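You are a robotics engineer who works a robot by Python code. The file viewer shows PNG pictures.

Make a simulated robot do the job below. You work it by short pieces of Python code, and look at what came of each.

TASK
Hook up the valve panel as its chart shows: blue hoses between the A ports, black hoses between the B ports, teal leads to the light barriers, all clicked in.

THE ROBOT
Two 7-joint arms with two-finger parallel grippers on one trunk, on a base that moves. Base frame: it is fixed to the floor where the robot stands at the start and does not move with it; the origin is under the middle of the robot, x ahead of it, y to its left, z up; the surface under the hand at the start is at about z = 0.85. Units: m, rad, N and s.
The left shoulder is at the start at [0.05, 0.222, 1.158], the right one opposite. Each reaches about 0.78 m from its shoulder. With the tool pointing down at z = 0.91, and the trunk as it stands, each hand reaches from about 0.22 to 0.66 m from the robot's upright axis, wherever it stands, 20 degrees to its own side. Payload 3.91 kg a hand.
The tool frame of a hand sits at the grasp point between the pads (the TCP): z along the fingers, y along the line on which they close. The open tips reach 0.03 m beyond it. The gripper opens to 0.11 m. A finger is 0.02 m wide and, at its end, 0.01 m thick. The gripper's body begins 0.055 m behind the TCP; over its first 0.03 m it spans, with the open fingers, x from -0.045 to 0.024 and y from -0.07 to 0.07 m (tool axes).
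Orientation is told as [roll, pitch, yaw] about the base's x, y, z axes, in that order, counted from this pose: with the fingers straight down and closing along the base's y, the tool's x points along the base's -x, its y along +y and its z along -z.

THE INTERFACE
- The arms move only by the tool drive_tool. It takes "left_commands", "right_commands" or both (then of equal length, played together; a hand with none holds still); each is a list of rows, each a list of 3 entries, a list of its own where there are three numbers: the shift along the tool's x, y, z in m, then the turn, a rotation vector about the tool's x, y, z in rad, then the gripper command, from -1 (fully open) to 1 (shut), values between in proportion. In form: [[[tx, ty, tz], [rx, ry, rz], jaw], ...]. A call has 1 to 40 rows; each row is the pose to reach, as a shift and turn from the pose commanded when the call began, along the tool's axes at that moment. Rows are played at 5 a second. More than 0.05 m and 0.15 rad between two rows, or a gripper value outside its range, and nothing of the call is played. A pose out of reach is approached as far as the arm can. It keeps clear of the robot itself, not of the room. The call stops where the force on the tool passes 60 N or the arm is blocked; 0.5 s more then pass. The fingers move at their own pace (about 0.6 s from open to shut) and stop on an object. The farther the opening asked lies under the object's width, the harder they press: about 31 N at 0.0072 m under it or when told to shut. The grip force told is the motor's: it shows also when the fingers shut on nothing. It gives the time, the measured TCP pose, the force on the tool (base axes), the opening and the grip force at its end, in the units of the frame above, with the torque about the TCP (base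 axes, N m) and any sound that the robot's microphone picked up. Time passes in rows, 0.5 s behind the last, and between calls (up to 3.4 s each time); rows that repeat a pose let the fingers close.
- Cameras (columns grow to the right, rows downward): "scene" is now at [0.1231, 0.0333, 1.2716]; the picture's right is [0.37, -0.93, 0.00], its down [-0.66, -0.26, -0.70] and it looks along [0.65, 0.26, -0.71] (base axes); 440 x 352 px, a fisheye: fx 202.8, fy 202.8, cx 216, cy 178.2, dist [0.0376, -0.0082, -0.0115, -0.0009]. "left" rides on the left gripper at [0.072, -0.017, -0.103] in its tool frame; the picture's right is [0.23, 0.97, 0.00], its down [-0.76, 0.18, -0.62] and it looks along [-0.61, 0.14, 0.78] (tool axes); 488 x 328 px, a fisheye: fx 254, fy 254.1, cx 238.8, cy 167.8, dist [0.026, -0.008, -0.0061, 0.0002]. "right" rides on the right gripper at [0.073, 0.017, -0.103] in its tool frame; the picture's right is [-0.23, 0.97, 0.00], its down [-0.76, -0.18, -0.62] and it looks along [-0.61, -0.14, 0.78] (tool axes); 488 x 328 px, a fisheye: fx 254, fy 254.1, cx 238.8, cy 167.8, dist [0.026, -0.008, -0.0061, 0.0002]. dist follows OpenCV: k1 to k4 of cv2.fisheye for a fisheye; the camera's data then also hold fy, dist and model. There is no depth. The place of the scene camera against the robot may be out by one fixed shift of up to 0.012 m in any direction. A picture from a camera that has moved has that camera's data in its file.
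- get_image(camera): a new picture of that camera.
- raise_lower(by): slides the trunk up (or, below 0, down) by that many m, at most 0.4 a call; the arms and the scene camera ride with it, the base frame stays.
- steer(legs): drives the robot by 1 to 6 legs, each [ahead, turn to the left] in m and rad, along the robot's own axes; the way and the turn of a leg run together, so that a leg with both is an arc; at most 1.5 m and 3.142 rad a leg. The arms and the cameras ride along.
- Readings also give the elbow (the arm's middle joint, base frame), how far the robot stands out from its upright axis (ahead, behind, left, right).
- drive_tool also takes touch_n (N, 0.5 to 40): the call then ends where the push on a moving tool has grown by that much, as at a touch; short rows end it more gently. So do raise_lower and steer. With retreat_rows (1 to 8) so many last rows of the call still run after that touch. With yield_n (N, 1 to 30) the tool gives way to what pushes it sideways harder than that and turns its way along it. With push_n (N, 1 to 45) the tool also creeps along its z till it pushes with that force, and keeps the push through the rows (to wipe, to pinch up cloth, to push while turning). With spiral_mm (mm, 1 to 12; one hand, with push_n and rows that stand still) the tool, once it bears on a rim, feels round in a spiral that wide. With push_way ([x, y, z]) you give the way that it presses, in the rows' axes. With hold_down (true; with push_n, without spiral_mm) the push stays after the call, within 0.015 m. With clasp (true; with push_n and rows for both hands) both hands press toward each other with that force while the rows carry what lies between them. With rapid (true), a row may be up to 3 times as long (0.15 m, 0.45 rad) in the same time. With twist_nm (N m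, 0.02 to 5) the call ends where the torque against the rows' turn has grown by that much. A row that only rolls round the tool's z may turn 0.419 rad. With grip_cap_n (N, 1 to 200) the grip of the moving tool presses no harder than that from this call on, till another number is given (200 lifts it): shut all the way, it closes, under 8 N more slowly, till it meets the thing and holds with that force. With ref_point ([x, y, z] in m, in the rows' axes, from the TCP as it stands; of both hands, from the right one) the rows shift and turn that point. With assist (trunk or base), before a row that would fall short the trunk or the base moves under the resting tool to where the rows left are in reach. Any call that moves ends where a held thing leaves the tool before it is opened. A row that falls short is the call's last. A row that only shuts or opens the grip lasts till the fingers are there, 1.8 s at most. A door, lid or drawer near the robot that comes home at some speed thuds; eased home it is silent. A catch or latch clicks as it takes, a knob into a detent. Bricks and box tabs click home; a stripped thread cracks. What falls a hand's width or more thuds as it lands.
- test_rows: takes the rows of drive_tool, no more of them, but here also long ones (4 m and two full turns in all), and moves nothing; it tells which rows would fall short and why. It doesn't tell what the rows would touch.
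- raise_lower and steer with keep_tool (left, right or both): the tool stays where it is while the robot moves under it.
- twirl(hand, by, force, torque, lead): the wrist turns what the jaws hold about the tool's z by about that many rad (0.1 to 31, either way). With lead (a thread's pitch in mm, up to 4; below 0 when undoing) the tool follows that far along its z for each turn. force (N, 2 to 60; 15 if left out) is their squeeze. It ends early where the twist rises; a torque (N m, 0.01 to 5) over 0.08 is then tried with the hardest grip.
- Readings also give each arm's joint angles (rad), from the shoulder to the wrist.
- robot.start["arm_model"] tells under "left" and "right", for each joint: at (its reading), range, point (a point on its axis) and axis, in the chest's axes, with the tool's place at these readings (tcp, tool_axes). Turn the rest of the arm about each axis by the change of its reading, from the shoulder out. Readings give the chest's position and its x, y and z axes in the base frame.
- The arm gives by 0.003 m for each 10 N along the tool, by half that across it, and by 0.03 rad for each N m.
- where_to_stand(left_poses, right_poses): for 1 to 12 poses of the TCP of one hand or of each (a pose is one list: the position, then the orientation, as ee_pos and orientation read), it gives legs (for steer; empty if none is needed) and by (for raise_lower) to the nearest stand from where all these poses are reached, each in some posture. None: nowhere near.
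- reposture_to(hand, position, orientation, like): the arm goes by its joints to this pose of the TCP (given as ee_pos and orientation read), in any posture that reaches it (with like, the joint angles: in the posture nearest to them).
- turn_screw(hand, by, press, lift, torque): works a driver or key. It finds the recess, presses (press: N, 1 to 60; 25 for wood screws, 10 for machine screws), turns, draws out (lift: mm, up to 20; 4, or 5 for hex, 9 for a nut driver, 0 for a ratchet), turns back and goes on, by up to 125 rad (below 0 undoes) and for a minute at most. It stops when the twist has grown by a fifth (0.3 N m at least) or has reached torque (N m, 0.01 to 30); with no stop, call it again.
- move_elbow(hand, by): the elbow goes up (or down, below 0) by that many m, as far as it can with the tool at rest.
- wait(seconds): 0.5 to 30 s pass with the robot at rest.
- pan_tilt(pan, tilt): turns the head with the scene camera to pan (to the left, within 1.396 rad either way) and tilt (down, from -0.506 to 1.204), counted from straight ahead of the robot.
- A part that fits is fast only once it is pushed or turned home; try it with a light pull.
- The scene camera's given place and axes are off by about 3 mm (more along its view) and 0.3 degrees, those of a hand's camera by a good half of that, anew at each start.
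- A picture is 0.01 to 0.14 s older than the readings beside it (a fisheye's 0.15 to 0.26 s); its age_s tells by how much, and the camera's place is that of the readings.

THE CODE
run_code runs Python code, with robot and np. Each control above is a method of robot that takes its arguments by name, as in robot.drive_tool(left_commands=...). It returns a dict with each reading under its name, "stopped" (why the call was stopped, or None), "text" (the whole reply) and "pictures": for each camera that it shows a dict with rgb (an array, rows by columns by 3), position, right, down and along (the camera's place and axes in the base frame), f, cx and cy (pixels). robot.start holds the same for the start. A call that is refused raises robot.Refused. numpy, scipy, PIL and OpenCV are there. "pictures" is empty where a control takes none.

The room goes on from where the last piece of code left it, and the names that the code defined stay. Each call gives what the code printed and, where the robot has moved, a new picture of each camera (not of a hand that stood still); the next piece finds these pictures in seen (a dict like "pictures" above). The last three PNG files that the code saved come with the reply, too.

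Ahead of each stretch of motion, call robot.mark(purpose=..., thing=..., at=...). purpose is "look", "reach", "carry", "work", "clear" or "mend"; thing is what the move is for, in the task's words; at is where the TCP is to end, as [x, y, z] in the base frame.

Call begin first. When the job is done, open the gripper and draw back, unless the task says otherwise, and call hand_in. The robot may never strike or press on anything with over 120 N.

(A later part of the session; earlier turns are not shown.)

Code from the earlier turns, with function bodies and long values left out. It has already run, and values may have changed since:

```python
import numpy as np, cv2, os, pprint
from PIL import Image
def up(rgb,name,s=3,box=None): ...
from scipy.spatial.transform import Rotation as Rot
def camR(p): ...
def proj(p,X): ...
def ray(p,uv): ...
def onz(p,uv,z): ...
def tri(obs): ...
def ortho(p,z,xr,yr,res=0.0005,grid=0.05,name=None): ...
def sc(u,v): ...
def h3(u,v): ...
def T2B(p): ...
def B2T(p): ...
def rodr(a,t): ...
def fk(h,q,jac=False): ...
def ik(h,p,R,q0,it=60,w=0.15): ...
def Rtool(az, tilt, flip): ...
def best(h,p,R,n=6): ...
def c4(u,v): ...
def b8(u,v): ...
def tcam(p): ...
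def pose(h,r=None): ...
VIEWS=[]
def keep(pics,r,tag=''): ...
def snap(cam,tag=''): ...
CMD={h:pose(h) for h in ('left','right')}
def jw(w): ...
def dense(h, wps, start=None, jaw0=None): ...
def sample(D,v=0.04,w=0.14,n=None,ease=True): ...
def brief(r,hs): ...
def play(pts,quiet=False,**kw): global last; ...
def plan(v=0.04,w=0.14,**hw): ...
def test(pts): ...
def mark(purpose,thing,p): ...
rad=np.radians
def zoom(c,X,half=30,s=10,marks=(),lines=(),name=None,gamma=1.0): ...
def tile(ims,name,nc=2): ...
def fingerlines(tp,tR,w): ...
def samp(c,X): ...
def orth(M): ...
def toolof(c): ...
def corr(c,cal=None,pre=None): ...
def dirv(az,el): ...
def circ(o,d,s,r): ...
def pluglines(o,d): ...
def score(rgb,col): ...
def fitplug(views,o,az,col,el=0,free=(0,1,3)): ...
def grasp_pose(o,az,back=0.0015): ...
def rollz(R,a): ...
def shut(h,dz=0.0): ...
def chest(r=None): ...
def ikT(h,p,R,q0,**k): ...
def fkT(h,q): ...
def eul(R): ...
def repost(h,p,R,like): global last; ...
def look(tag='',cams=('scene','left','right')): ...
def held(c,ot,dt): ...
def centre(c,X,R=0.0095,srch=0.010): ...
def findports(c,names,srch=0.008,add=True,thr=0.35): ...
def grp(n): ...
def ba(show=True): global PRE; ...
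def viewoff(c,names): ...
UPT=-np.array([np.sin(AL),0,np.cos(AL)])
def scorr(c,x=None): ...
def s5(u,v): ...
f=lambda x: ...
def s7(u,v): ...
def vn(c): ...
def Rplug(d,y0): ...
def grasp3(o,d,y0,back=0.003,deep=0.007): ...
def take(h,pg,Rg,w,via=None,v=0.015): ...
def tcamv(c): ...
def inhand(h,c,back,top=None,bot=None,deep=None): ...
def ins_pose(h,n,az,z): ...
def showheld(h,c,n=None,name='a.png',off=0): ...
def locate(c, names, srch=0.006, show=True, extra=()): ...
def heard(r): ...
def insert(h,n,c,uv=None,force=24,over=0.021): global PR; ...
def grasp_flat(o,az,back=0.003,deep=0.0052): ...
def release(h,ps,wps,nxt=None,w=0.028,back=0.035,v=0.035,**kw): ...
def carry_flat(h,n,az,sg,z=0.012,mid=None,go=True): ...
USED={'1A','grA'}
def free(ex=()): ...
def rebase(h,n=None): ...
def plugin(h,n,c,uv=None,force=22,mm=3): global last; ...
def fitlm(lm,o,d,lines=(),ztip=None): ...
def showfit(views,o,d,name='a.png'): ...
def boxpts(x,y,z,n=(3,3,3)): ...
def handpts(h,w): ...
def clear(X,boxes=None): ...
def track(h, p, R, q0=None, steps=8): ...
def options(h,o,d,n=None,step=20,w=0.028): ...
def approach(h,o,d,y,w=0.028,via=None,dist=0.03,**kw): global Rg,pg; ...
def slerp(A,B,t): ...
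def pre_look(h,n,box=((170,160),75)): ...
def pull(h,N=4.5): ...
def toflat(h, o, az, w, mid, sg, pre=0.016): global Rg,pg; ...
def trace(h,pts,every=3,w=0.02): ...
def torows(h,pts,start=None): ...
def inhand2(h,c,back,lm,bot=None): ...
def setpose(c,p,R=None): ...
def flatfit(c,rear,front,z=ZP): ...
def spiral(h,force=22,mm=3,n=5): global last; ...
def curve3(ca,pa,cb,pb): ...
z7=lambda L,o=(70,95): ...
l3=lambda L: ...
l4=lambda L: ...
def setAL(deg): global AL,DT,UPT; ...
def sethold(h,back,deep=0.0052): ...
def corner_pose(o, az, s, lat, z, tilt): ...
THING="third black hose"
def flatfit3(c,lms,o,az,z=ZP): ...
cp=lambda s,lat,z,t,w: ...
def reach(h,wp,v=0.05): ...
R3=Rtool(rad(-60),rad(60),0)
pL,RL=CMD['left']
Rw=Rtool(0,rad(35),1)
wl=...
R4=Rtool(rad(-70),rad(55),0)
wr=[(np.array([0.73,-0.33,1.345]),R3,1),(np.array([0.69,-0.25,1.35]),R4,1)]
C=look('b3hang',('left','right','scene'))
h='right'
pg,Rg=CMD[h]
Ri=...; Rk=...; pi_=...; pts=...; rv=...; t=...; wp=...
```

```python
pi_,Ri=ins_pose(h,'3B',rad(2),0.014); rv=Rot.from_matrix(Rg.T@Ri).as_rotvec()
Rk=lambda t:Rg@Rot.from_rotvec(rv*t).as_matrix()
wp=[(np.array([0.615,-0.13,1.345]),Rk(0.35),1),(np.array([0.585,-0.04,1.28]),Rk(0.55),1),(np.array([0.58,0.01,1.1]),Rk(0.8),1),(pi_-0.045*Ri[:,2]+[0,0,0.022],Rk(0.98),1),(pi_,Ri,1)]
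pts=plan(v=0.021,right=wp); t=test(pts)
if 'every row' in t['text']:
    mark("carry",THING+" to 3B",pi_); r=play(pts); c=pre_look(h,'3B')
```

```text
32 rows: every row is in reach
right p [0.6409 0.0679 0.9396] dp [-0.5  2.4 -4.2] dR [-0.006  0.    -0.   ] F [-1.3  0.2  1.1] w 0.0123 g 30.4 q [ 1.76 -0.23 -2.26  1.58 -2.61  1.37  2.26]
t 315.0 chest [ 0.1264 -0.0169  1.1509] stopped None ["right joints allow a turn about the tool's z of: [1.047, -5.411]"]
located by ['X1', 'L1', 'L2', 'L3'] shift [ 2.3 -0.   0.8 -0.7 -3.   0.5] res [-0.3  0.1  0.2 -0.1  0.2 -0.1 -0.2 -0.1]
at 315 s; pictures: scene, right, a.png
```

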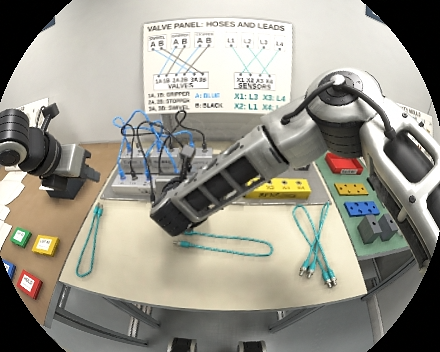

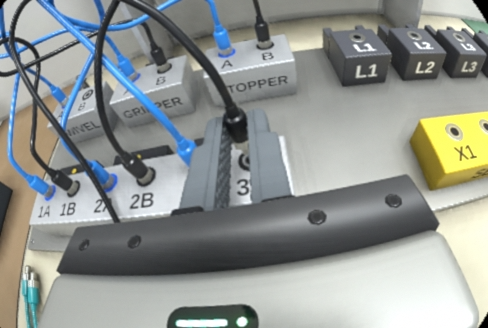

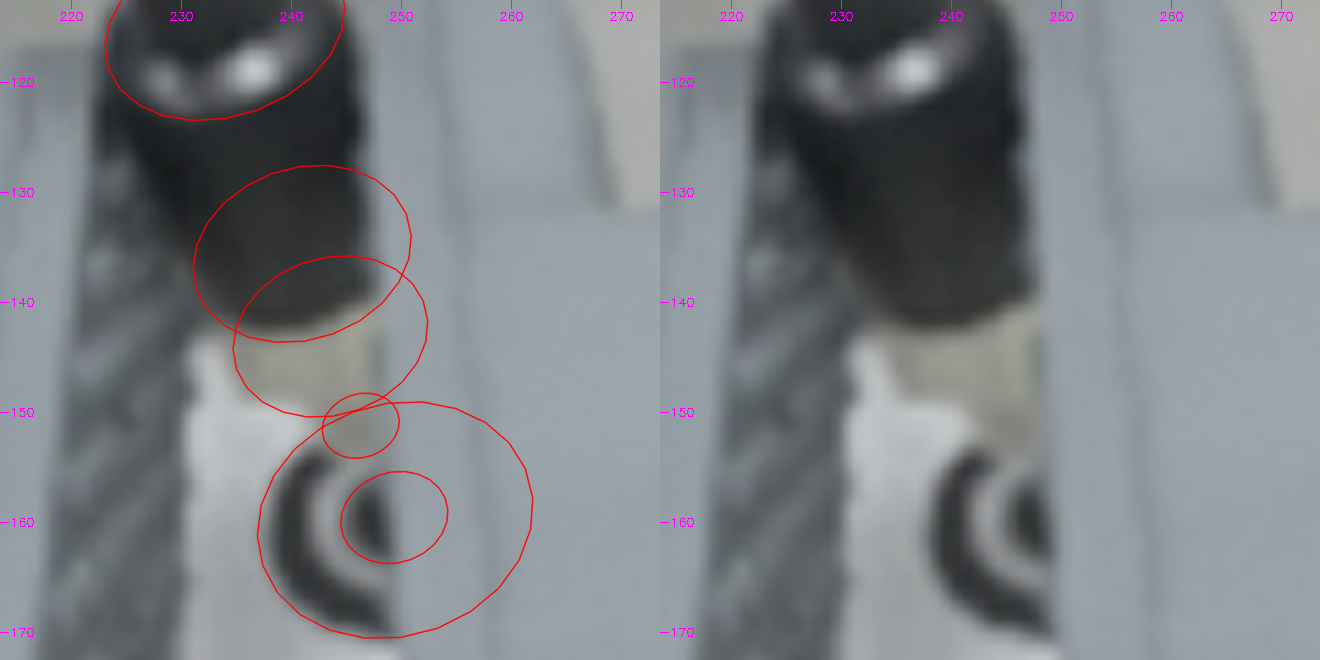

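```python
r,c2=plugin(h,'3B',c,uv=(250.0,160.0)); print(heard(r))
if 'snap' in r['text']:
    Fz,ps=pull(h)
C=look('b3in',('left','scene'))
Image.fromarray(cv2.resize(C['left']['rgb'],None,fx=2,fy=2,interpolation=cv2.INTER_CUBIC)).save('b.png')
```

```text
correction [ -0.4  -1.3 -10.7] turn [0.004 0.003 0.   ]
right p [0.6431 0.0656 0.9154] dp [  2.1   1.3 -16.4] dR [ 0.006 -0.02  -0.004] F [-3.1 -0.3  3.1] w 0.0123 g 30.9 q [ 1.68 -0.25 -2.3   1.52 -2.68  1.38  2.3 ]
t 322.5 chest [ 0.1258 -0.017   1.1506] stopped stopped in row 5 (right hand): it sank and bears again, or is held from two sides; the commanded pose is now the measured one ["right joints allow a turn about the tool's z of: [0.873, -5.411]", 'the right tool went since the first touch: [0.0016, 0.0016, -0.0112]', 'heard: snap', 'stopped in row 5 (right hand): it sank and bears again, or is held from two sides; the commanded pose is now the measured one']
tip rel. port [  1.9  -0.  -12.8]
['heard: snap']
pull [-1.5 -0.4 -6.9] []
at 323 s; pictures: scene, right, b.png
```

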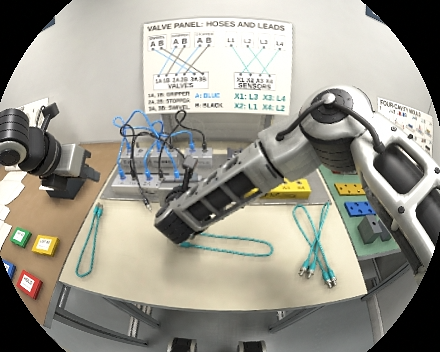

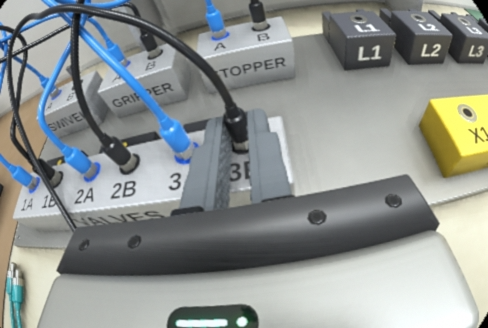

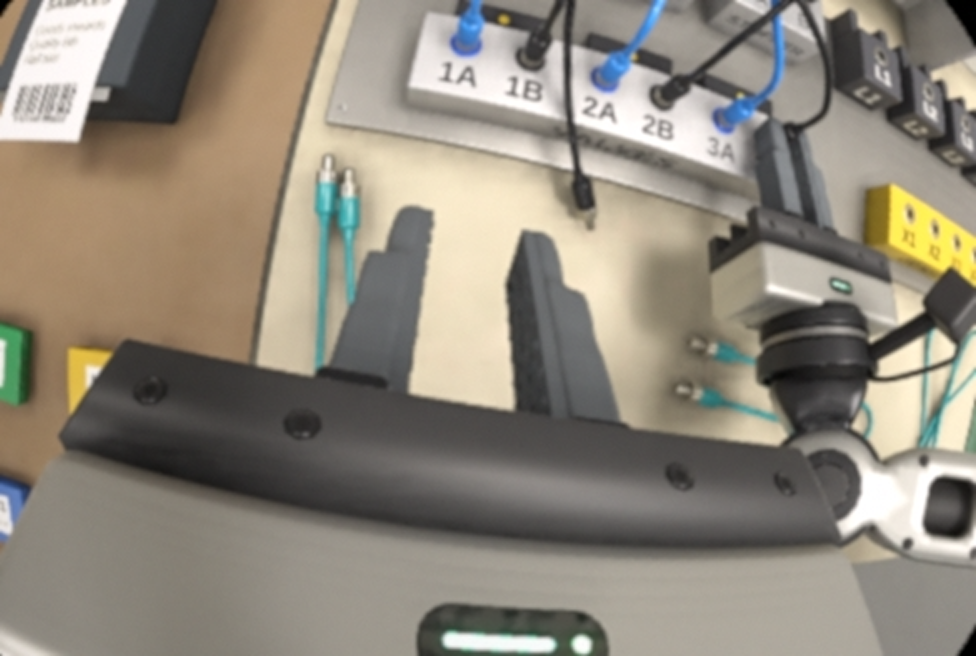

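```python
USED.add('3B')
Rw2=Rtool(rad(88),rad(20),0); Rr=CMD[h][1]
rv=Rot.from_matrix(Rr.T@Rw2).as_rotvec(); print(rv)
wr=[(np.array([0.56,0.02,0.99]),slerp(Rr,Rw2,0.25),jw(0.024)),(np.array([0.51,-0.04,1.01]),Rw2,jw(0.024))]
print(reach('right',[(ps-0.035*Rr[:,2],Rr,jw(0.024))]+wr+[(np.array([0.51,0.06,0.885]),Rw2,0.5)]))
pts=plan(right=[(ps-0.035*Rr[:,2],Rr,jw(0.024))]+wr+[(np.array([0.51,0.06,0.885]),Rw2,0.5)]); trace(h,pts[h],3)
```

```text
[-0.7771 -1.1911  1.604 ]
every row is in reach
1 [0.619 0.065 0.926] [ 1.7  -0.24 -2.26  1.62 -2.67  1.47  2.31] 0.000 elbow [ 0.46 -0.16  1.18]
4 [0.569 0.033 0.978] [ 1.77 -0.07 -1.98  1.88 -2.41  1.63  2.4 ] 0.000 elbow [ 0.47 -0.21  1.2 ]
7 [0.548 0.006 0.996] [ 1.74  0.09 -1.77  1.95 -2.16  1.67  2.53] 0.000 elbow [ 0.47 -0.25  1.2 ]
10 [ 0.53  -0.015  1.003] [ 1.69  0.23 -1.61  1.97 -1.94  1.65  2.68] 0.000 elbow [ 0.47 -0.29  1.18]
13 [ 0.517 -0.031  1.008] [ 1.61  0.38 -1.47  1.98 -1.74  1.58  2.83] 0.000 elbow [ 0.46 -0.33  1.16]
16 [ 0.51  -0.039  1.01 ] [ 1.52  0.51 -1.37  1.96 -1.57  1.46  2.96] 0.000 elbow [ 0.44 -0.37  1.14]
19 [0.51  0.011 0.946] [ 1.36  0.38 -1.42  1.86 -1.71  1.34  2.97] 0.021 elbow [ 0.45 -0.34  1.09]
22 [0.51  0.06  0.885] [ 1.11  0.2  -1.35  1.7  -1.96  1.39  2.97] 0.009 elbow [ 0.44 -0.28  1.02]
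at 323 s; pictures: scene
```

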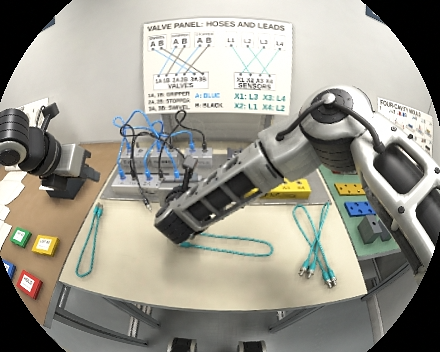

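```python
def reachL(h,wp):
    t=robot.test_rows(**{h+'_commands':torows(h,wp)}); return t['text'].split('\n')[0][:200]
base=[(ps-0.035*Rr[:,2],Rr,0.5),(np.array([0.55,-0.05,1.0]),Rtool(0,rad(45),1),0.5)]
for al,names in ((20,['X1','X2','X3','X4']),(30,['X1','X4']),(45,['L1','L2','L3','L4'])):
    setAL(al); sethold(h,0.0065 if al<40 else 0.003)
    for n in names:
        for az in (-20,0,20):
            p,R=ins_pose(h,n,rad(az),-0.011)
            q,e,m=track(h,p,R,q0=[1.77,0.3,-1.9,2.0,-2.3,1.5,2.0])
            print(al,n,az,q.round(2),'%.3f'%e,reachL(h,base+[(p+[0,0,0.05],R,1),(p,R,1)])[:110])
```

```text
20 X1 -20 [ 1.61  0.13 -2.21  1.76 -2.71  1.67  2.3 ] 0.000 every row is in reach
20 X1 0 [ 1.85  0.12 -2.54  1.95 -2.83  1.35  2.53] 0.024 every row is in reach
20 X1 20 [ 1.8   0.46 -2.49  2.07 -2.83  1.09  2.31] 0.245 right hand would fall short: row 3, 4 (row 3: joint 5 at its end (1 is at the shoulder); short by 0.039 m and 
20 X2 -20 [ 1.62  0.28 -2.23  1.85 -2.79  1.65  2.29] 0.000 every row is in reach
20 X2 0 [ 1.88  0.25 -2.54  2.01 -2.83  1.32  2.54] 0.056 right hand would fall short: row 3, 4 (row 3: joint 3, 5 at its end (1 is at the shoulder); short by 0.008 m a
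20 X2 20 [ 1.22  0.91 -1.76  2.08 -2.83  0.86  1.65] 0.230 right hand would fall short: row 3, 4 (row 3: joint 5 at its end (1 is at the shoulder); short by 0.053 m and 
20 X3 -20 [ 1.68  0.39 -2.32  1.93 -2.83  1.59  2.33] 0.004 every row is in reach
20 X3 0 [ 1.88  0.42 -2.54  2.06 -2.83  1.28  2.49] 0.102 right hand would fall short: row 3, 4 (row 3: joint 3, 5 at its end (1 is at the shoulder); short by 0.035 m a
20 X3 20 [ 0.57  0.96 -0.97  2.02 -2.83  0.63  1.09] 0.125 right hand would fall short: row 3, 4 (row 3: joint 5 at its end (1 is at the shoulder); short by 0.067 m and 
20 X4 -20 [ 1.78  0.44 -2.48  1.98 -2.83  1.5   2.43] 0.015 every row is in reach
20 X4 0 [ 1.86  0.63 -2.54  2.1  -2.83  1.22  2.39] 0.166 right hand would fall short: row 3, 4 (row 3: joint 3, 5 at its end (1 is at the shoulder); short by 0.06 m an
20 X4 20 [ 0.34  0.96 -0.66  1.98 -2.83  0.5   0.78] 0.030 every row is in reach
30 X1 -20 [ 1.64  0.21 -2.11  1.79 -2.57  1.57  2.19] 0.000 every row is in reach
30 X1 0 [ 1.64  0.43 -2.14  1.96 -2.83  1.29  2.01] 0.004 every row is in reach
30 X1 20 [ 1.47  0.72 -1.93  2.   -2.83  0.9   1.61] 0.076 right hand would fall short: row 4 (row 4: joint 5 at its end (1 is at the shoulder); short by 0.031 m and 0.0
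30 X4 -20 [ 1.66  0.65 -2.16  1.99 -2.79  1.42  2.08] 0.000 every row is in reach
30 X4 0 [ 1.63  0.91 -2.14  2.07 -2.83  1.04  1.85] 0.087 right hand would fall short: row 4 (row 4: joint 5 at its end (1 is at the shoulder); short by 0.045 m and 0.0
30 X4 20 [ 1.22  1.14 -1.63  2.   -2.83  0.55  1.23] 0.022 every row is in reach
45 L1 -20 [ 1.56 -0.02 -1.9   0.96 -2.21  1.18  1.57] 0.000 every row is in reach
45 L1 0 [ 1.59  0.17 -1.91  1.18 -2.23  0.94  1.36] 0.000 every row is in reach
45 L1 20 [ 1.61  0.3  -1.93  1.23 -2.06  0.65  0.94] 0.000 every row is in reach
45 L2 -20 [ 1.6   0.2  -1.93  1.16 -2.24  1.14  1.58] 0.000 every row is in reach
45 L2 0 [ 1.62  0.38 -1.93  1.32 -2.24  0.87  1.32] 0.000 every row is in reach
45 L2 20 [ 1.64  0.48 -1.97  1.31 -1.99  0.57  0.82] 0.000 every row is in reach
45 L3 -20 [ 1.62  0.4  -1.94  1.28 -2.26  1.07  1.54] 0.000 every row is in reach
45 L3 0 [ 1.63  0.56 -1.95  1.38 -2.22  0.78  1.22] 0.000 every row is in reach
45 L3 20 [ 1.67  0.63 -2.02  1.32 -1.82  0.48  0.59] 0.000 every row is in reach
45 L4 -20 [ 1.63  0.57 -1.95  1.32 -2.27  0.97  1.45] 0.000 every row is in reach
45 L4 0 [ 1.64  0.71 -1.98  1.37 -2.15  0.68  1.05] 0.000 every row is in reach
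45 L4 20 [ 1.67  0.76 -2.04  1.26 -1.53  0.44  0.21] 0.000 every row is in reach
at 323 s; pictures: scene
```

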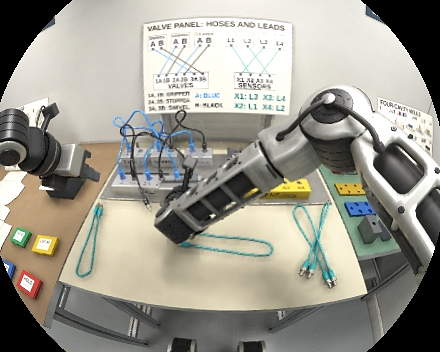

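```python
wr=[(np.array([0.56,0.02,0.99]),slerp(Rr,Rw2,0.25),jw(0.024)),(np.array([0.51,-0.05,1.0]),Rw2,jw(0.024))]
r=release('right',ps,wr,("first teal lead",np.array([0.51,0.06,0.885])),w=0.024)
C=look('free3',('left','right','scene')); h='left'
c=locate(C['left'],free()); cs=scorr(C['scene'])
tile([zoom(c,(291,95),26,12),zoom(cs,(145,200),15,21)[:624,:624]],'a.png')
```

```text
released, F [-0.2  0.5  0.1] []
right p [ 0.5123 -0.0485  0.9989] dp [ 2.3  1.5 -1.1] dR [ 0.     0.008 -0.001] F [ 0.3 -1.   0. ] w 0.0245 g 0.2 q [ 1.45  0.57 -1.34  1.95 -1.54  1.42  2.97]
t 328.7 chest [ 0.1259 -0.017   1.1511] stopped None ["right joints allow a turn about the tool's z of: [0.0, -5.934]"]
located by ['X1', 'X2', 'X3'] shift [-0.4 -0.2  0.  -0.3  0.3 -1.1] res [ 0.  0. -0.  0.  0. -0.]
at 329 s; pictures: scene, right, a.png
```

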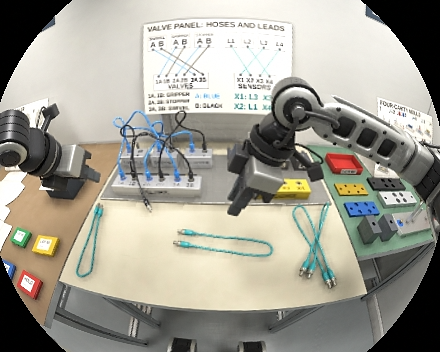

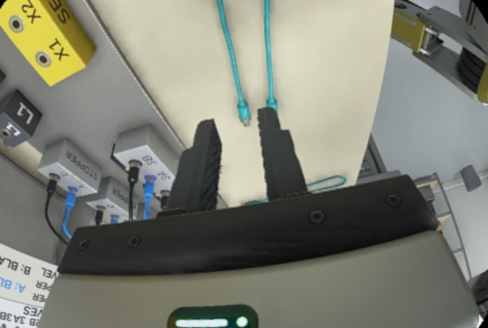

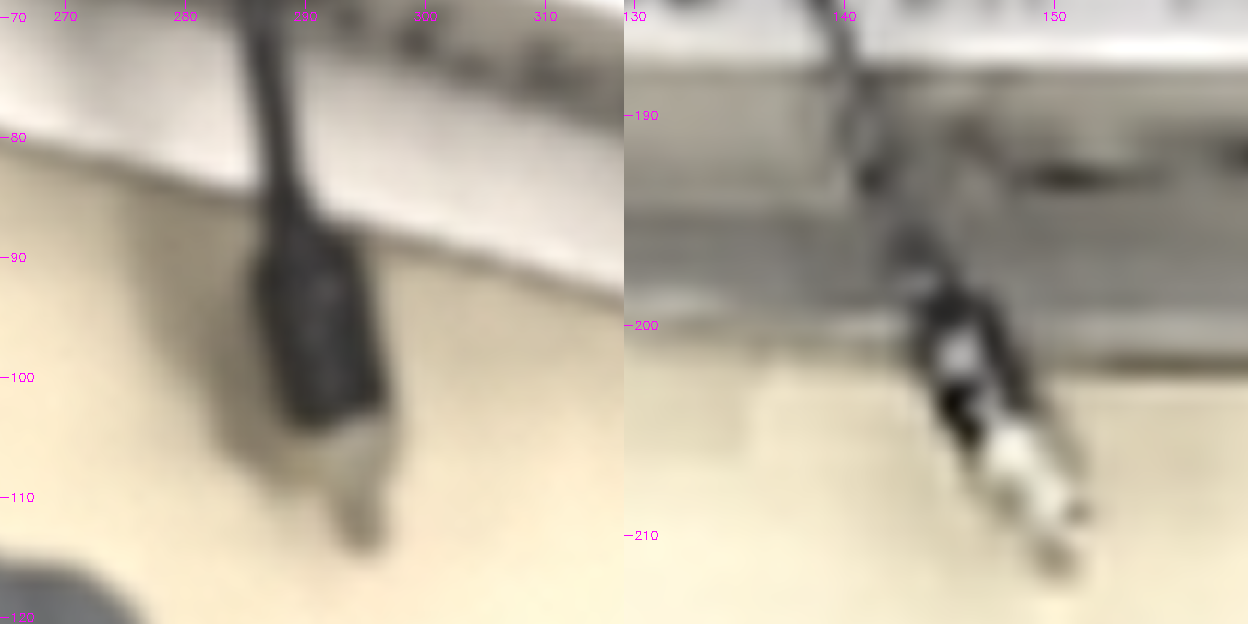

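```python
lm=[(c,-0.0095,(290.3,90.5),0.8),(c,0.0095,(292.5,101.8),0.6),(c,0.027,(294.6,113.3),0.7),(cs,-0.0095,(145,199.3),0.8),(cs,0.0095,(147.3,204.3),0.7),(cs,0.027,(150.3,211.2),0.7)]
o,d=fitlm(lm,np.array([0.6,0.19,0.87]),np.array([-0.6,-0.4,-0.6])/0.94,lines=[(c,(287.3,74),1.5),(cs,(141,192),1.0)],ztip=0.854)
tile([zoom(c,o,22,14,lines=pluglines(o,d)),zoom(cs,o,14,22,lines=pluglines(o,d))],'a.png')
setAL(45); op=options(h,o,d,step=15)
zoom(cs,(160,150),58,9,name='b.png');
```

```text
o [0.6008 0.1832 0.8714] d [-0.589 -0.481 -0.649] tip [0.5849 0.1702 0.8539] res [ 0.  -0.8  0.2  0.9 -0.2 -0.4 -0.8 -0.7  0.3  1.1  0.2 -0.4 -0.   0.1 -0.1] sd [0.0007 0.0005 0.0013 0.0324 0.0498]
-60 z [-0.13  0.03 -0.99] y [ 0.7  -0.71 -0.11] clear -0.002 turn 1.06 ik 0.000 margin 0.58 [ 1.6  0.7 -1.9  1.5  1.7 -1.4 -1.5]
-45 z [-0.01 -0.11 -0.99] y [ 0.57 -0.82  0.09] clear 0.004 turn 0.89 ik 0.000 margin 0.72 [ 1.6  0.8 -1.8  1.7  1.7 -1.3 -1.7]
-30 z [ 0.08 -0.27 -0.96] y [ 0.4  -0.87  0.28] clear 0.010 turn 0.78 ik 0.000 margin 0.73 [ 1.6  0.9 -1.8  1.7  1.7 -1.1 -2. ]
-15 z [ 0.14 -0.43 -0.89] y [ 0.21 -0.87  0.45] clear 0.006 turn 0.73 ik 0.000 margin 0.71 [ 1.6  1.  -1.8  1.8  1.8 -0.9 -2.3]
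0 z [ 0.16 -0.59 -0.79] y [ 0.  -0.8  0.6] clear 0.001 turn 0.78 ik 0.000 margin 0.26 [ 1.5  1.1 -1.8  1.7  2.  -0.8 -2.7]
at 329 s; pictures: a.png, b.png
```

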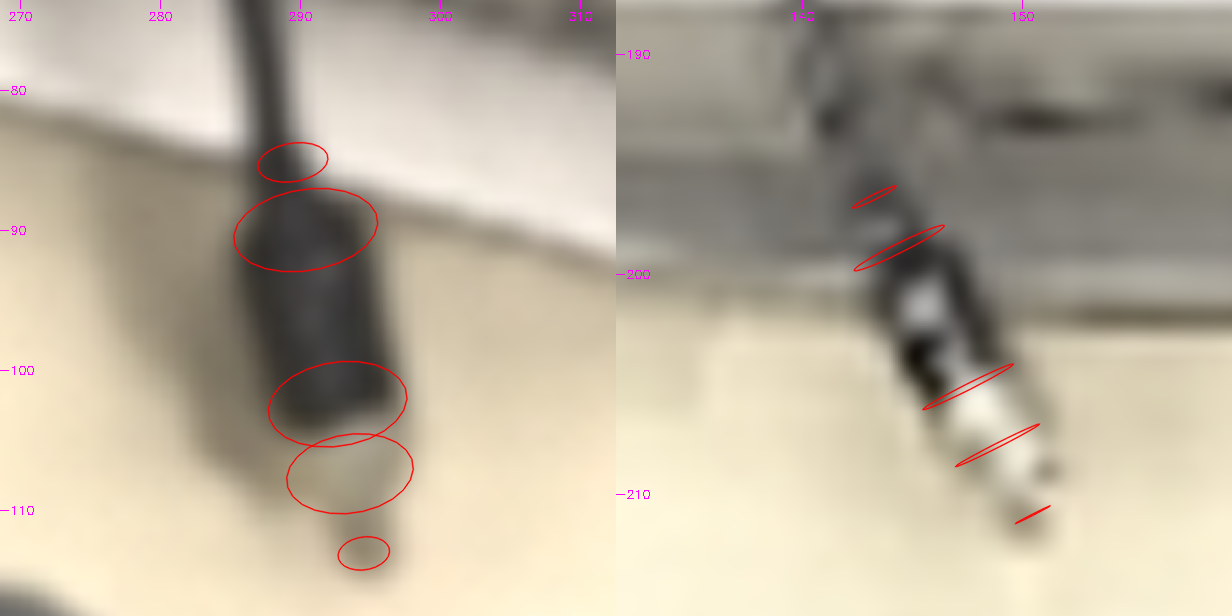

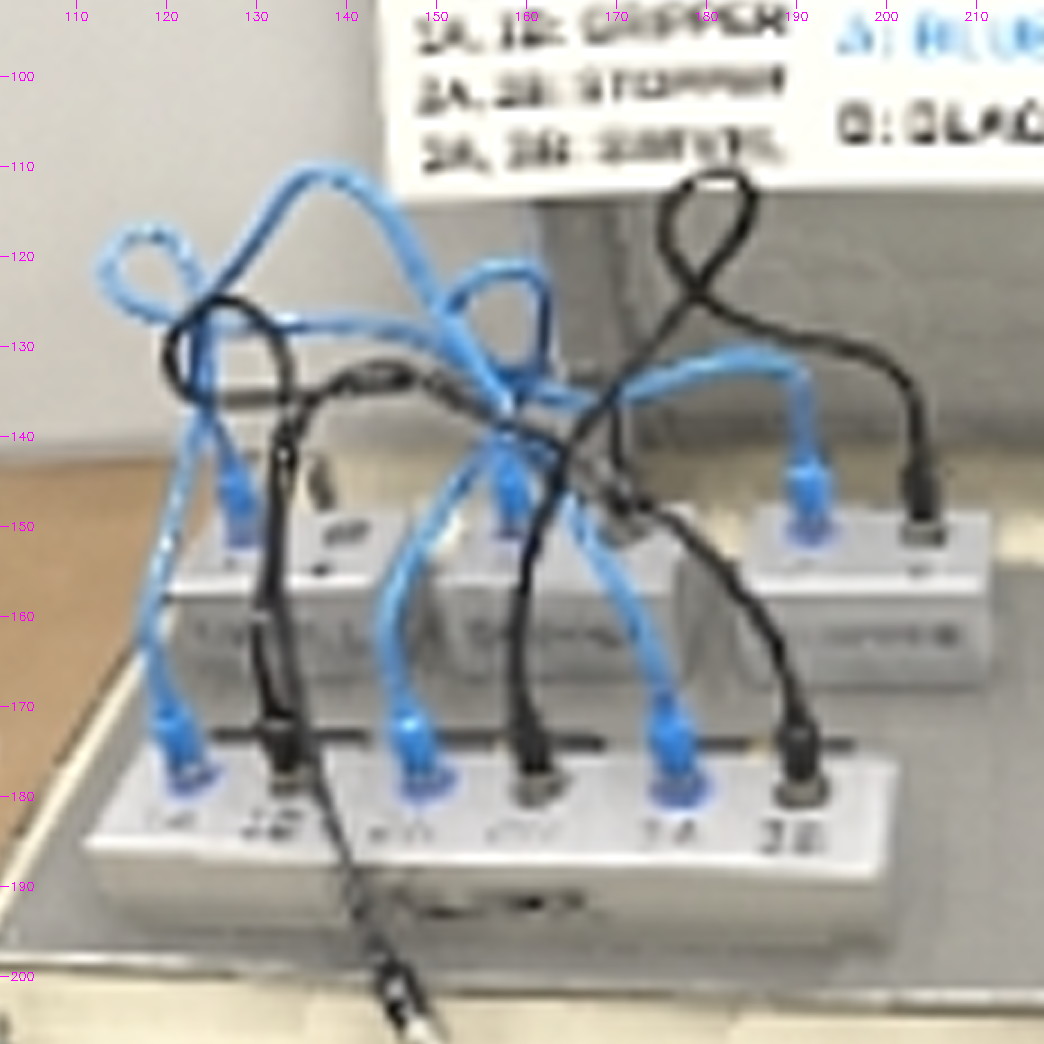

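```python
THING="third black hose"
c1=approach(h,o,d,op[-30][1][:,1])
```

```text
8 rows: every row is in reach
left p [0.5884 0.1944 0.9295] dp [ 0.9 -2.2 -3.1] dR [ 0.007  0.    -0.   ] F [ 0.  -1.   0.7] w 0.0285 g 0.1 q [ 1.77  0.96 -1.96  1.8   1.78 -1.08 -1.95]
t 331.1 chest [ 0.1262 -0.0166  1.1501] stopped None ["left joints allow a turn about the tool's z of: [1.047, -5.061]"]
located by ['X1'] shift [ 0.6  0.   0.1 -0.2 -0.2  1.1] res [ 0.1 -0. ]
at 331 s; pictures: scene, left, a.png
```

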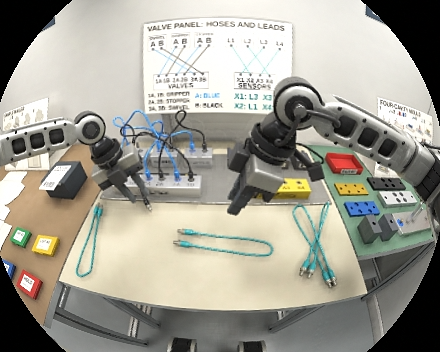

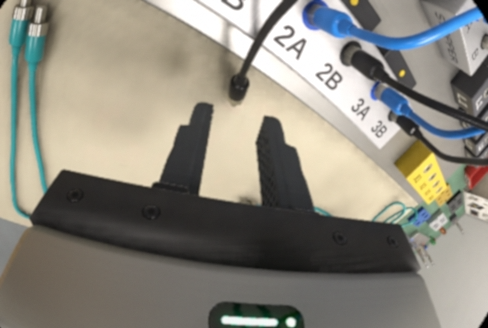

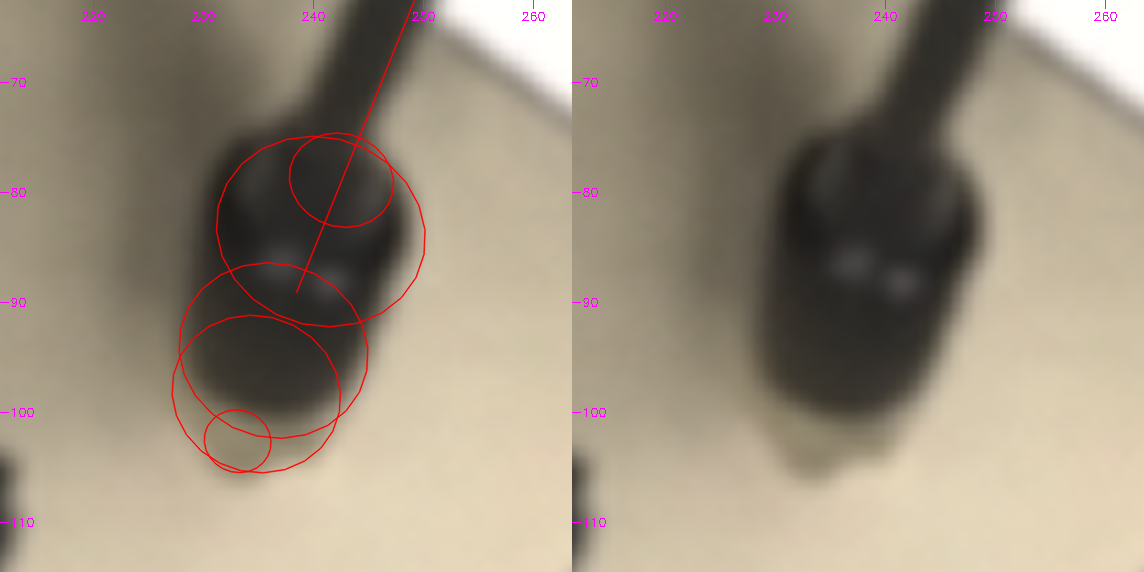

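```python
lm2=[(a_,s_,u_,g_*1.4) for a_,s_,u_,g_ in lm]+[(c1,-0.0095,(239.4,82.6),0.6),(c1,0.0095,(236.3,93.4),0.6),(c1,0.027,(233.2,103.2),0.7)]
o,d=fitlm(lm2,o,d,lines=[(c1,(245.8,66),1.5)],ztip=0.854)
pg,Rg=grasp3(o,d,op[-30][1][:,1],deep=0.0060); print('clear',clear(handpts(h,0.028)@Rg.T+pg))
r=take(h,pg,Rg,0.028,via=pg-0.014*Rg[:,2]+0.003*(Rg@UPT))
sethold(h,0.003,0.006)
C=look('held',(h,)); showheld(h,C[h])
```

```text
o [0.6008 0.1836 0.8709] d [-0.592 -0.503 -0.63 ] tip [0.5848 0.17   0.8539] res [-0.6 -0.6 -0.1  0.6  0.  -0.2 -0.7 -0.3  0.2  0.9  0.2 -0.3  0.6 -0.2 -0.3  0.9  0.1 -0.6 -0.4 -0.1] sd [0.0003 0.0005 0.0009 0.0141 0.0191]
clear 0.00914794126637164
left p [0.5947 0.1891 0.8968] dp [-0.9 -1.1 -0.9] dR [ 0.008 -0.007 -0.006] F [ 0.3 -0.4  1. ] w 0.0126 g 31.0 q [ 1.68  0.92 -1.96  1.73  1.76 -1.01 -1.97]
t 333.2 chest [ 0.1262 -0.0166  1.1501] stopped None ["left joints allow a turn about the tool's z of: [1.047, -5.061]"]
at 333 s; pictures: scene, left, a.png
```

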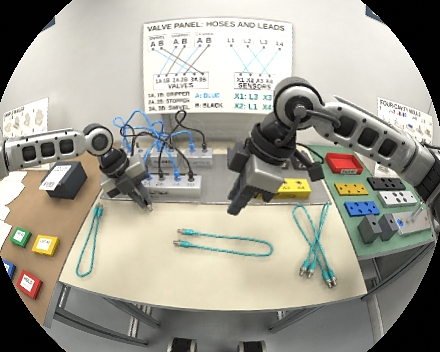

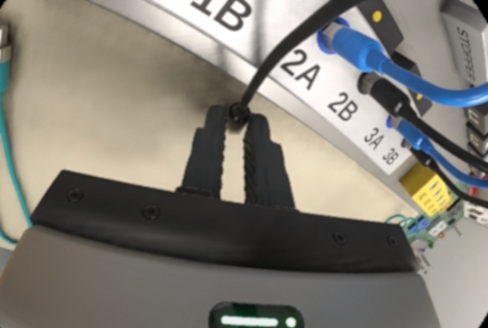

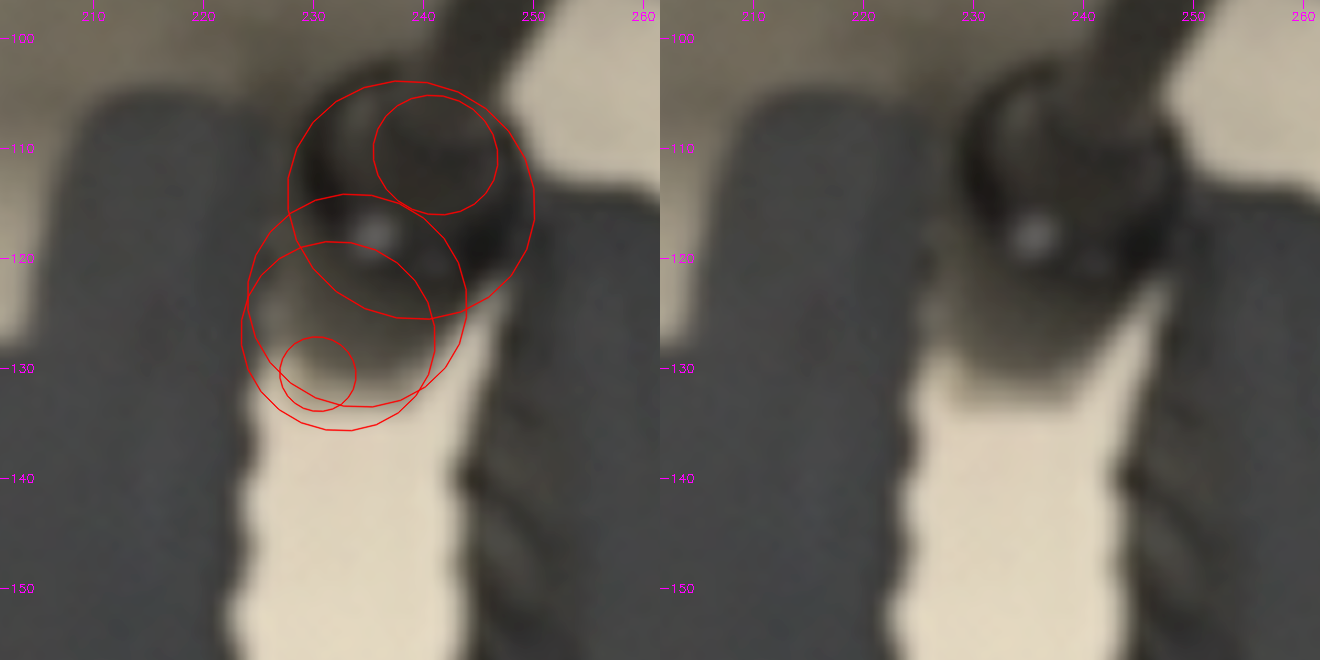

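```python
inhand(h,C[h],0.003,102.3,131.6)
```

```text
deep 0.0050 tilt 0.018 extent [102.272  131.6298]
at 333 s; pictures: none, as the robot has not moved
```

```python
print([(v['id'],v['cam'],v['tag']) for v in VIEWS[-60:]])
vl=[v for v in VIEWS if v['tag']=='now' and v['cam']=='left'][-1]; vs=[v for v in VIEWS if v['tag']=='now' and v['cam']=='scene'][-1]
vs2=[v for v in VIEWS if v['tag']=='free3' and v['cam']=='scene'][-1]
vl=locate(corr(vl),['3B','X1','X2','L1','L2'])
zoom(vl,(410,175),85,6,name='a.png');
```

```text
[(100, 'left', 'pre'), (101, 'scene', 'pre'), (102, 'left', 'held'), (103, 'left', 'pre swA'), (104, 'scene', 'pre swA'), (105, 'left', 'seat'), (106, 'scene', ''), (107, 'left', 'pre k2'), (108, 'scene', 'pre k2'), (109, 'left', 'held'), (110, 'scene', ''), (111, 'scene', ''), (112, 'left', 'now'), (113, 'right', 'now'), (114, 'scene', 'now'), (115, 'left', 'pre 2B'), (116, 'scene', 'pre 2B'), (117, 'left', 'seat'), (118, 'left', 'free2'), (119, 'scene', 'free2'), (120, 'left', 'pre'), (121, 'scene', 'pre'), (122, 'left', 'pre2'), (123, 'scene', 'pre2'), (124, 'left', 'held'), (125, 'left', 'pre stB'), (126, 'scene', 'pre stB'), (127, 'left', 'seat'), (128, 'right', 'b3'), (129, 'scene', 'b3'), (130, 'right', 'b3pre'), (131, 'scene', 'b3pre'), (132, 'right', 'b3pre'), (133, 'left', 'b3pre'), (134, 'right', 'b3sw'), (135, 'right', 'b3held'), (136, 'right', 'b3out'), (137, 'scene', 'b3out'), (138, 'left', 'b3out'), (139, 'scene', 'b3out'), (140, 'left', 'pin'), (141, 'scene', 'pin'), (142, 'left', 'b3out2'), (143, 'scene', 'b3out2'), (144, 'left', 'b3out3'), (145, 'scene', 'b3out3'), (146, 'left', 'b3hang'), (147, 'right', 'b3hang'), (148, 'scene', 'b3hang'), (149, 'right', 'pre 3B'), (150, 'scene', 'pre 3B'), (151, 'right', 'seat'), (152, 'left',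 'b3in'), (153, 'scene', 'b3in'), (154, 'left', 'free3'), (155, 'right', 'free3'), (156, 'scene', 'free3'), (157, 'left', 'pre'), (158, 'scene', 'pre'), (159, 'left', 'held')]
located by ['3B', 'L1', 'L2'] shift [ 0.3 -0.3  0.7 -1.8 -1.6  1.8] res [-0.  -0.2  0.1  0.1 -0.   0.2]
at 333 s; pictures: a.png
```

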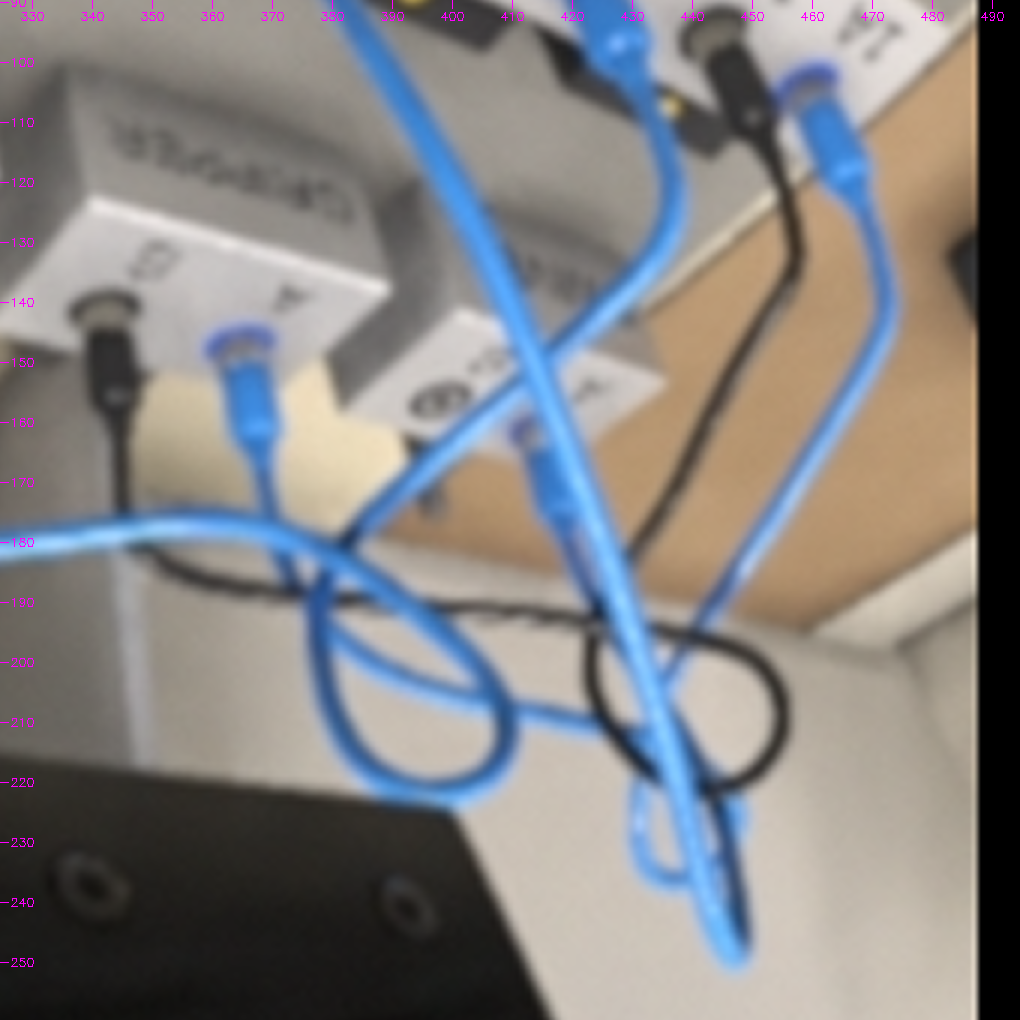

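```python
s2=scorr(vs2)
print('blue1 (grA -> curl)'); B1=curve3(s2,[(155,133),(146,128),(136,127.5),(124,128),(116,126)],vl,[(374,187),(382,197),(395,204),(410,208),(432,213),(444,219),(448,226)])
print('blue1 curl top',tri([(s2,np.array([118,117.5])),(vl,np.array([437,236.]))]))
print('blue1 (1A -> curl)'); B1b=curve3(s2,[(118,163),(120,152),(123,139)],vl,[(468,122),(472,140),(466,155),(452,180),(440,198),(432,212)])
print('black1 (grB -> curl)'); K1=curve3(s2,[(140,135),(128,136),(121,132)],vl,[(350,184),(365,188),(400,191),(425,194),(447,198),(455,208),(452,217)])
print('black1 curl top',tri([(s2,np.array([126,124.5])),(vl,np.array([442,221.5]))]))
print('blue3 top',tri([(s2,np.array([137,111.])),(vl,np.array([447,249.]))]))
print('blue3 rear'); B3=curve3(s2,[(131,117),(125,125),(123.5,132),(125,140)],vl,[(448,245),(446,228),(440,215),(430,200),(423,188),(419,177)])
print('blue3 front'); B3f=curve3(s2,[(146,117),(153,129),(162,143),(171,159)],vl,[(382,90),(402,125),(415,150),(428,183),(436,212),(443,240)])
print('blue2 top',tri([(s2,np.array([158,121.5])),(vl,np.array([397,222.]))]))
```

```text
blue1 (grA -> curl)
[0.788 0.188 0.976] err px 0.1 at 11
[0.756 0.2   1.01 ] err px 0.0 at 126
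[0.736 0.221 1.023] err px 0.0 at 214
[0.777 0.282 1.003] err px 0.0 at 220
[0.768 0.303 1.016] err px 0.1 at 275
blue1 curl top (array([0.7838, 0.298 , 1.0362]), [array([-0. ,  0.3]), array([-0.1,  0.6])])
blue1 (1A -> curl)
[0.671 0.272 0.949] err px 0.1 at 51
[0.697 0.271 0.968] err px 0.0 at 127
[0.736 0.272 0.988] err px 0.1 at 222
black1 (grB -> curl)
[0.972 0.328 0.868] err px 0.0 at 38
[0.802 0.29  0.96 ] err px 0.0 at 166
[0.725 0.265 1.018] err px 0.1 at 273
black1 curl top (array([0.7404, 0.252 , 1.0319]), [array([-0. ,  0.2]), array([-0.1,  0.4])])
blue3 top (array([0.7047, 0.1939, 1.0802]), [array([-0.2,  2. ]), array([-1.4,  5.1])])
blue3 rear
[0.715 0.218 1.065] err px 0.0 at 10
[0.741 0.256 1.031] err px 0.0 at 97
[0.771 0.284 0.993] err px 0.0 at 177
[0.794 0.301 0.95 ] err px 0.1 at 262
blue3 front
[0.687 0.164 1.074] err px 2.9 at 299
[0.678 0.148 1.047] err px 0.0 at 236
[0.668 0.128 1.013] err px 0.1 at 144
[0.665 0.111 0.967] err px 0.0 at 37
blue2 top (array([0.7248, 0.1491, 1.0441]), [array([-0. ,  0.1]), array([-0.1,  0.2])])
at 333 s; pictures: none, as the robot has not moved
```

```python
pg,Rg=CMD[h]
pi_,Ri=ins_pose(h,'swB',rad(0),0.014); print(pi_)
wp=[(pg+[-0.008,0.002,0.045],slerp(Rg,Ri,0.15),1),(np.array([0.595,0.235,1.05]),slerp(Rg,Ri,0.7),1),(np.array([0.68,0.262,1.11]),Ri,1),(np.array([0.78,0.26,1.095]),Ri,1),(np.array([0.80,0.258,1.04]),Ri,1)]
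print(reach(h,wp+[(pi_+[0.012,0,0.02],Ri,1),(pi_-[0,0,0.025],Ri,1)]))
pts=plan(v=0.024,left=wp); trace(h,pts[h],4)
mark("carry",THING+" to the swivel's B port",pi_); r=play(pts)
C=look('over swB',('left','scene'))
Image.fromarray(cv2.resize(C['left']['rgb'],None,fx=2,fy=2,interpolation=cv2.INTER_CUBIC)).save('b.png')
```

```text
[0.7753 0.2597 0.9607]
every row is in reach
1 [0.592 0.19  0.912] [ 1.72  0.94 -1.95  1.78  1.74 -1.03 -1.95] 0.000 elbow [0.37 0.43 1.17]
5 [0.59  0.211 1.002] [ 1.93  1.06 -1.9   2.01  1.5  -1.17 -1.9 ] 0.000 elbow [0.34 0.45 1.2 ]
9 [0.617 0.248 1.08 ] [ 2.05  1.14 -1.84  2.05  1.33 -1.22 -2.09] 0.000 elbow [0.31 0.47 1.21]
13 [0.701 0.262 1.109] [ 2.    1.   -1.82  1.75  1.26 -1.1  -2.28] 0.000 elbow [0.35 0.44 1.22]
17 [0.788 0.259 1.085] [ 1.86  0.77 -1.81  1.33  1.32 -0.96 -2.44] 0.000 elbow [0.4  0.39 1.21]
20 [0.8   0.258 1.04 ] [ 1.77  0.74 -1.82  1.29  1.26 -0.87 -2.41] 0.000 elbow [0.41 0.39 1.19]
left p [0.7996 0.2558 1.0386] dp [-0.4 -2.2 -1.4] dR [ 0.005 -0.005 -0.002] F [0.  0.8 0. ] w 0.0126 g 30.9 q [ 1.83  0.73 -1.92  1.3   1.3  -0.83 -2.38]
t 337.6 chest [ 0.127  -0.0164  1.149 ] stopped None ["left joints allow a turn about the tool's z of: [0.524, -5.585]"]
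at 338 s; pictures: scene, left, b.png
```

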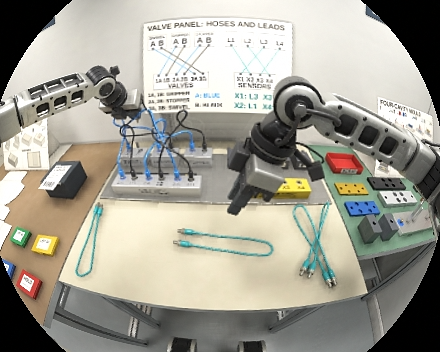

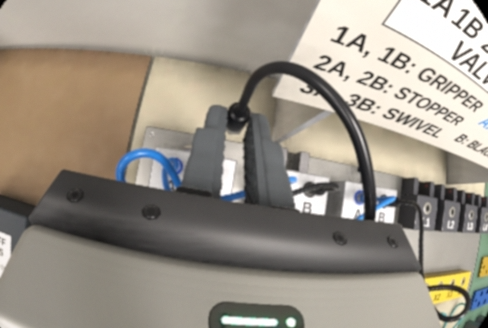

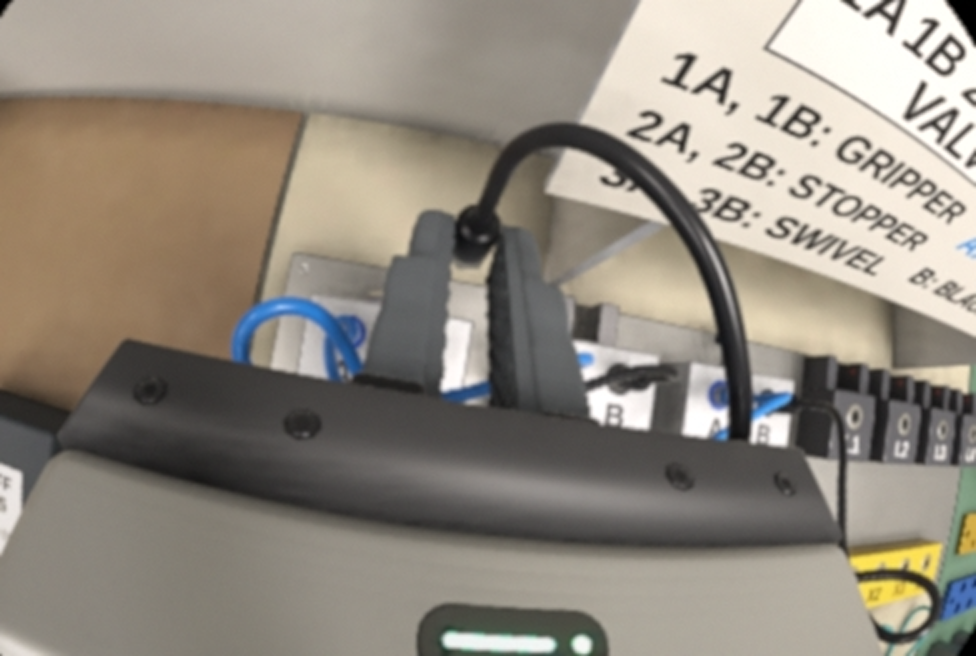

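```python
r=play(plan(v=0.016,left=[(np.array([0.787,0.259,0.99]),Ri,1),(pi_,Ri,1)]))
c=pre_look(h,'swB')
```

```text
left p [0.7725 0.2599 0.9609] dp [-2.8  0.2  0.2] dR [ 0.004 -0.003 -0.002] F [0.6 0.9 1.4] w 0.0125 g 30.8 q [ 1.73  0.79 -1.99  1.43  1.08 -0.72 -2.16]
t 339.5 chest [ 0.1268 -0.0165  1.1489] stopped None ["left joints allow a turn about the tool's z of: [1.047, -6.283]"]
located by ['X1', 'L1'] shift [ 0.1 -0.7  0.7 -1.7  0.1  0.6] res [ 0.1 -0.1  0.1  0.1]
at 339 s; pictures: scene, left, a.png
```

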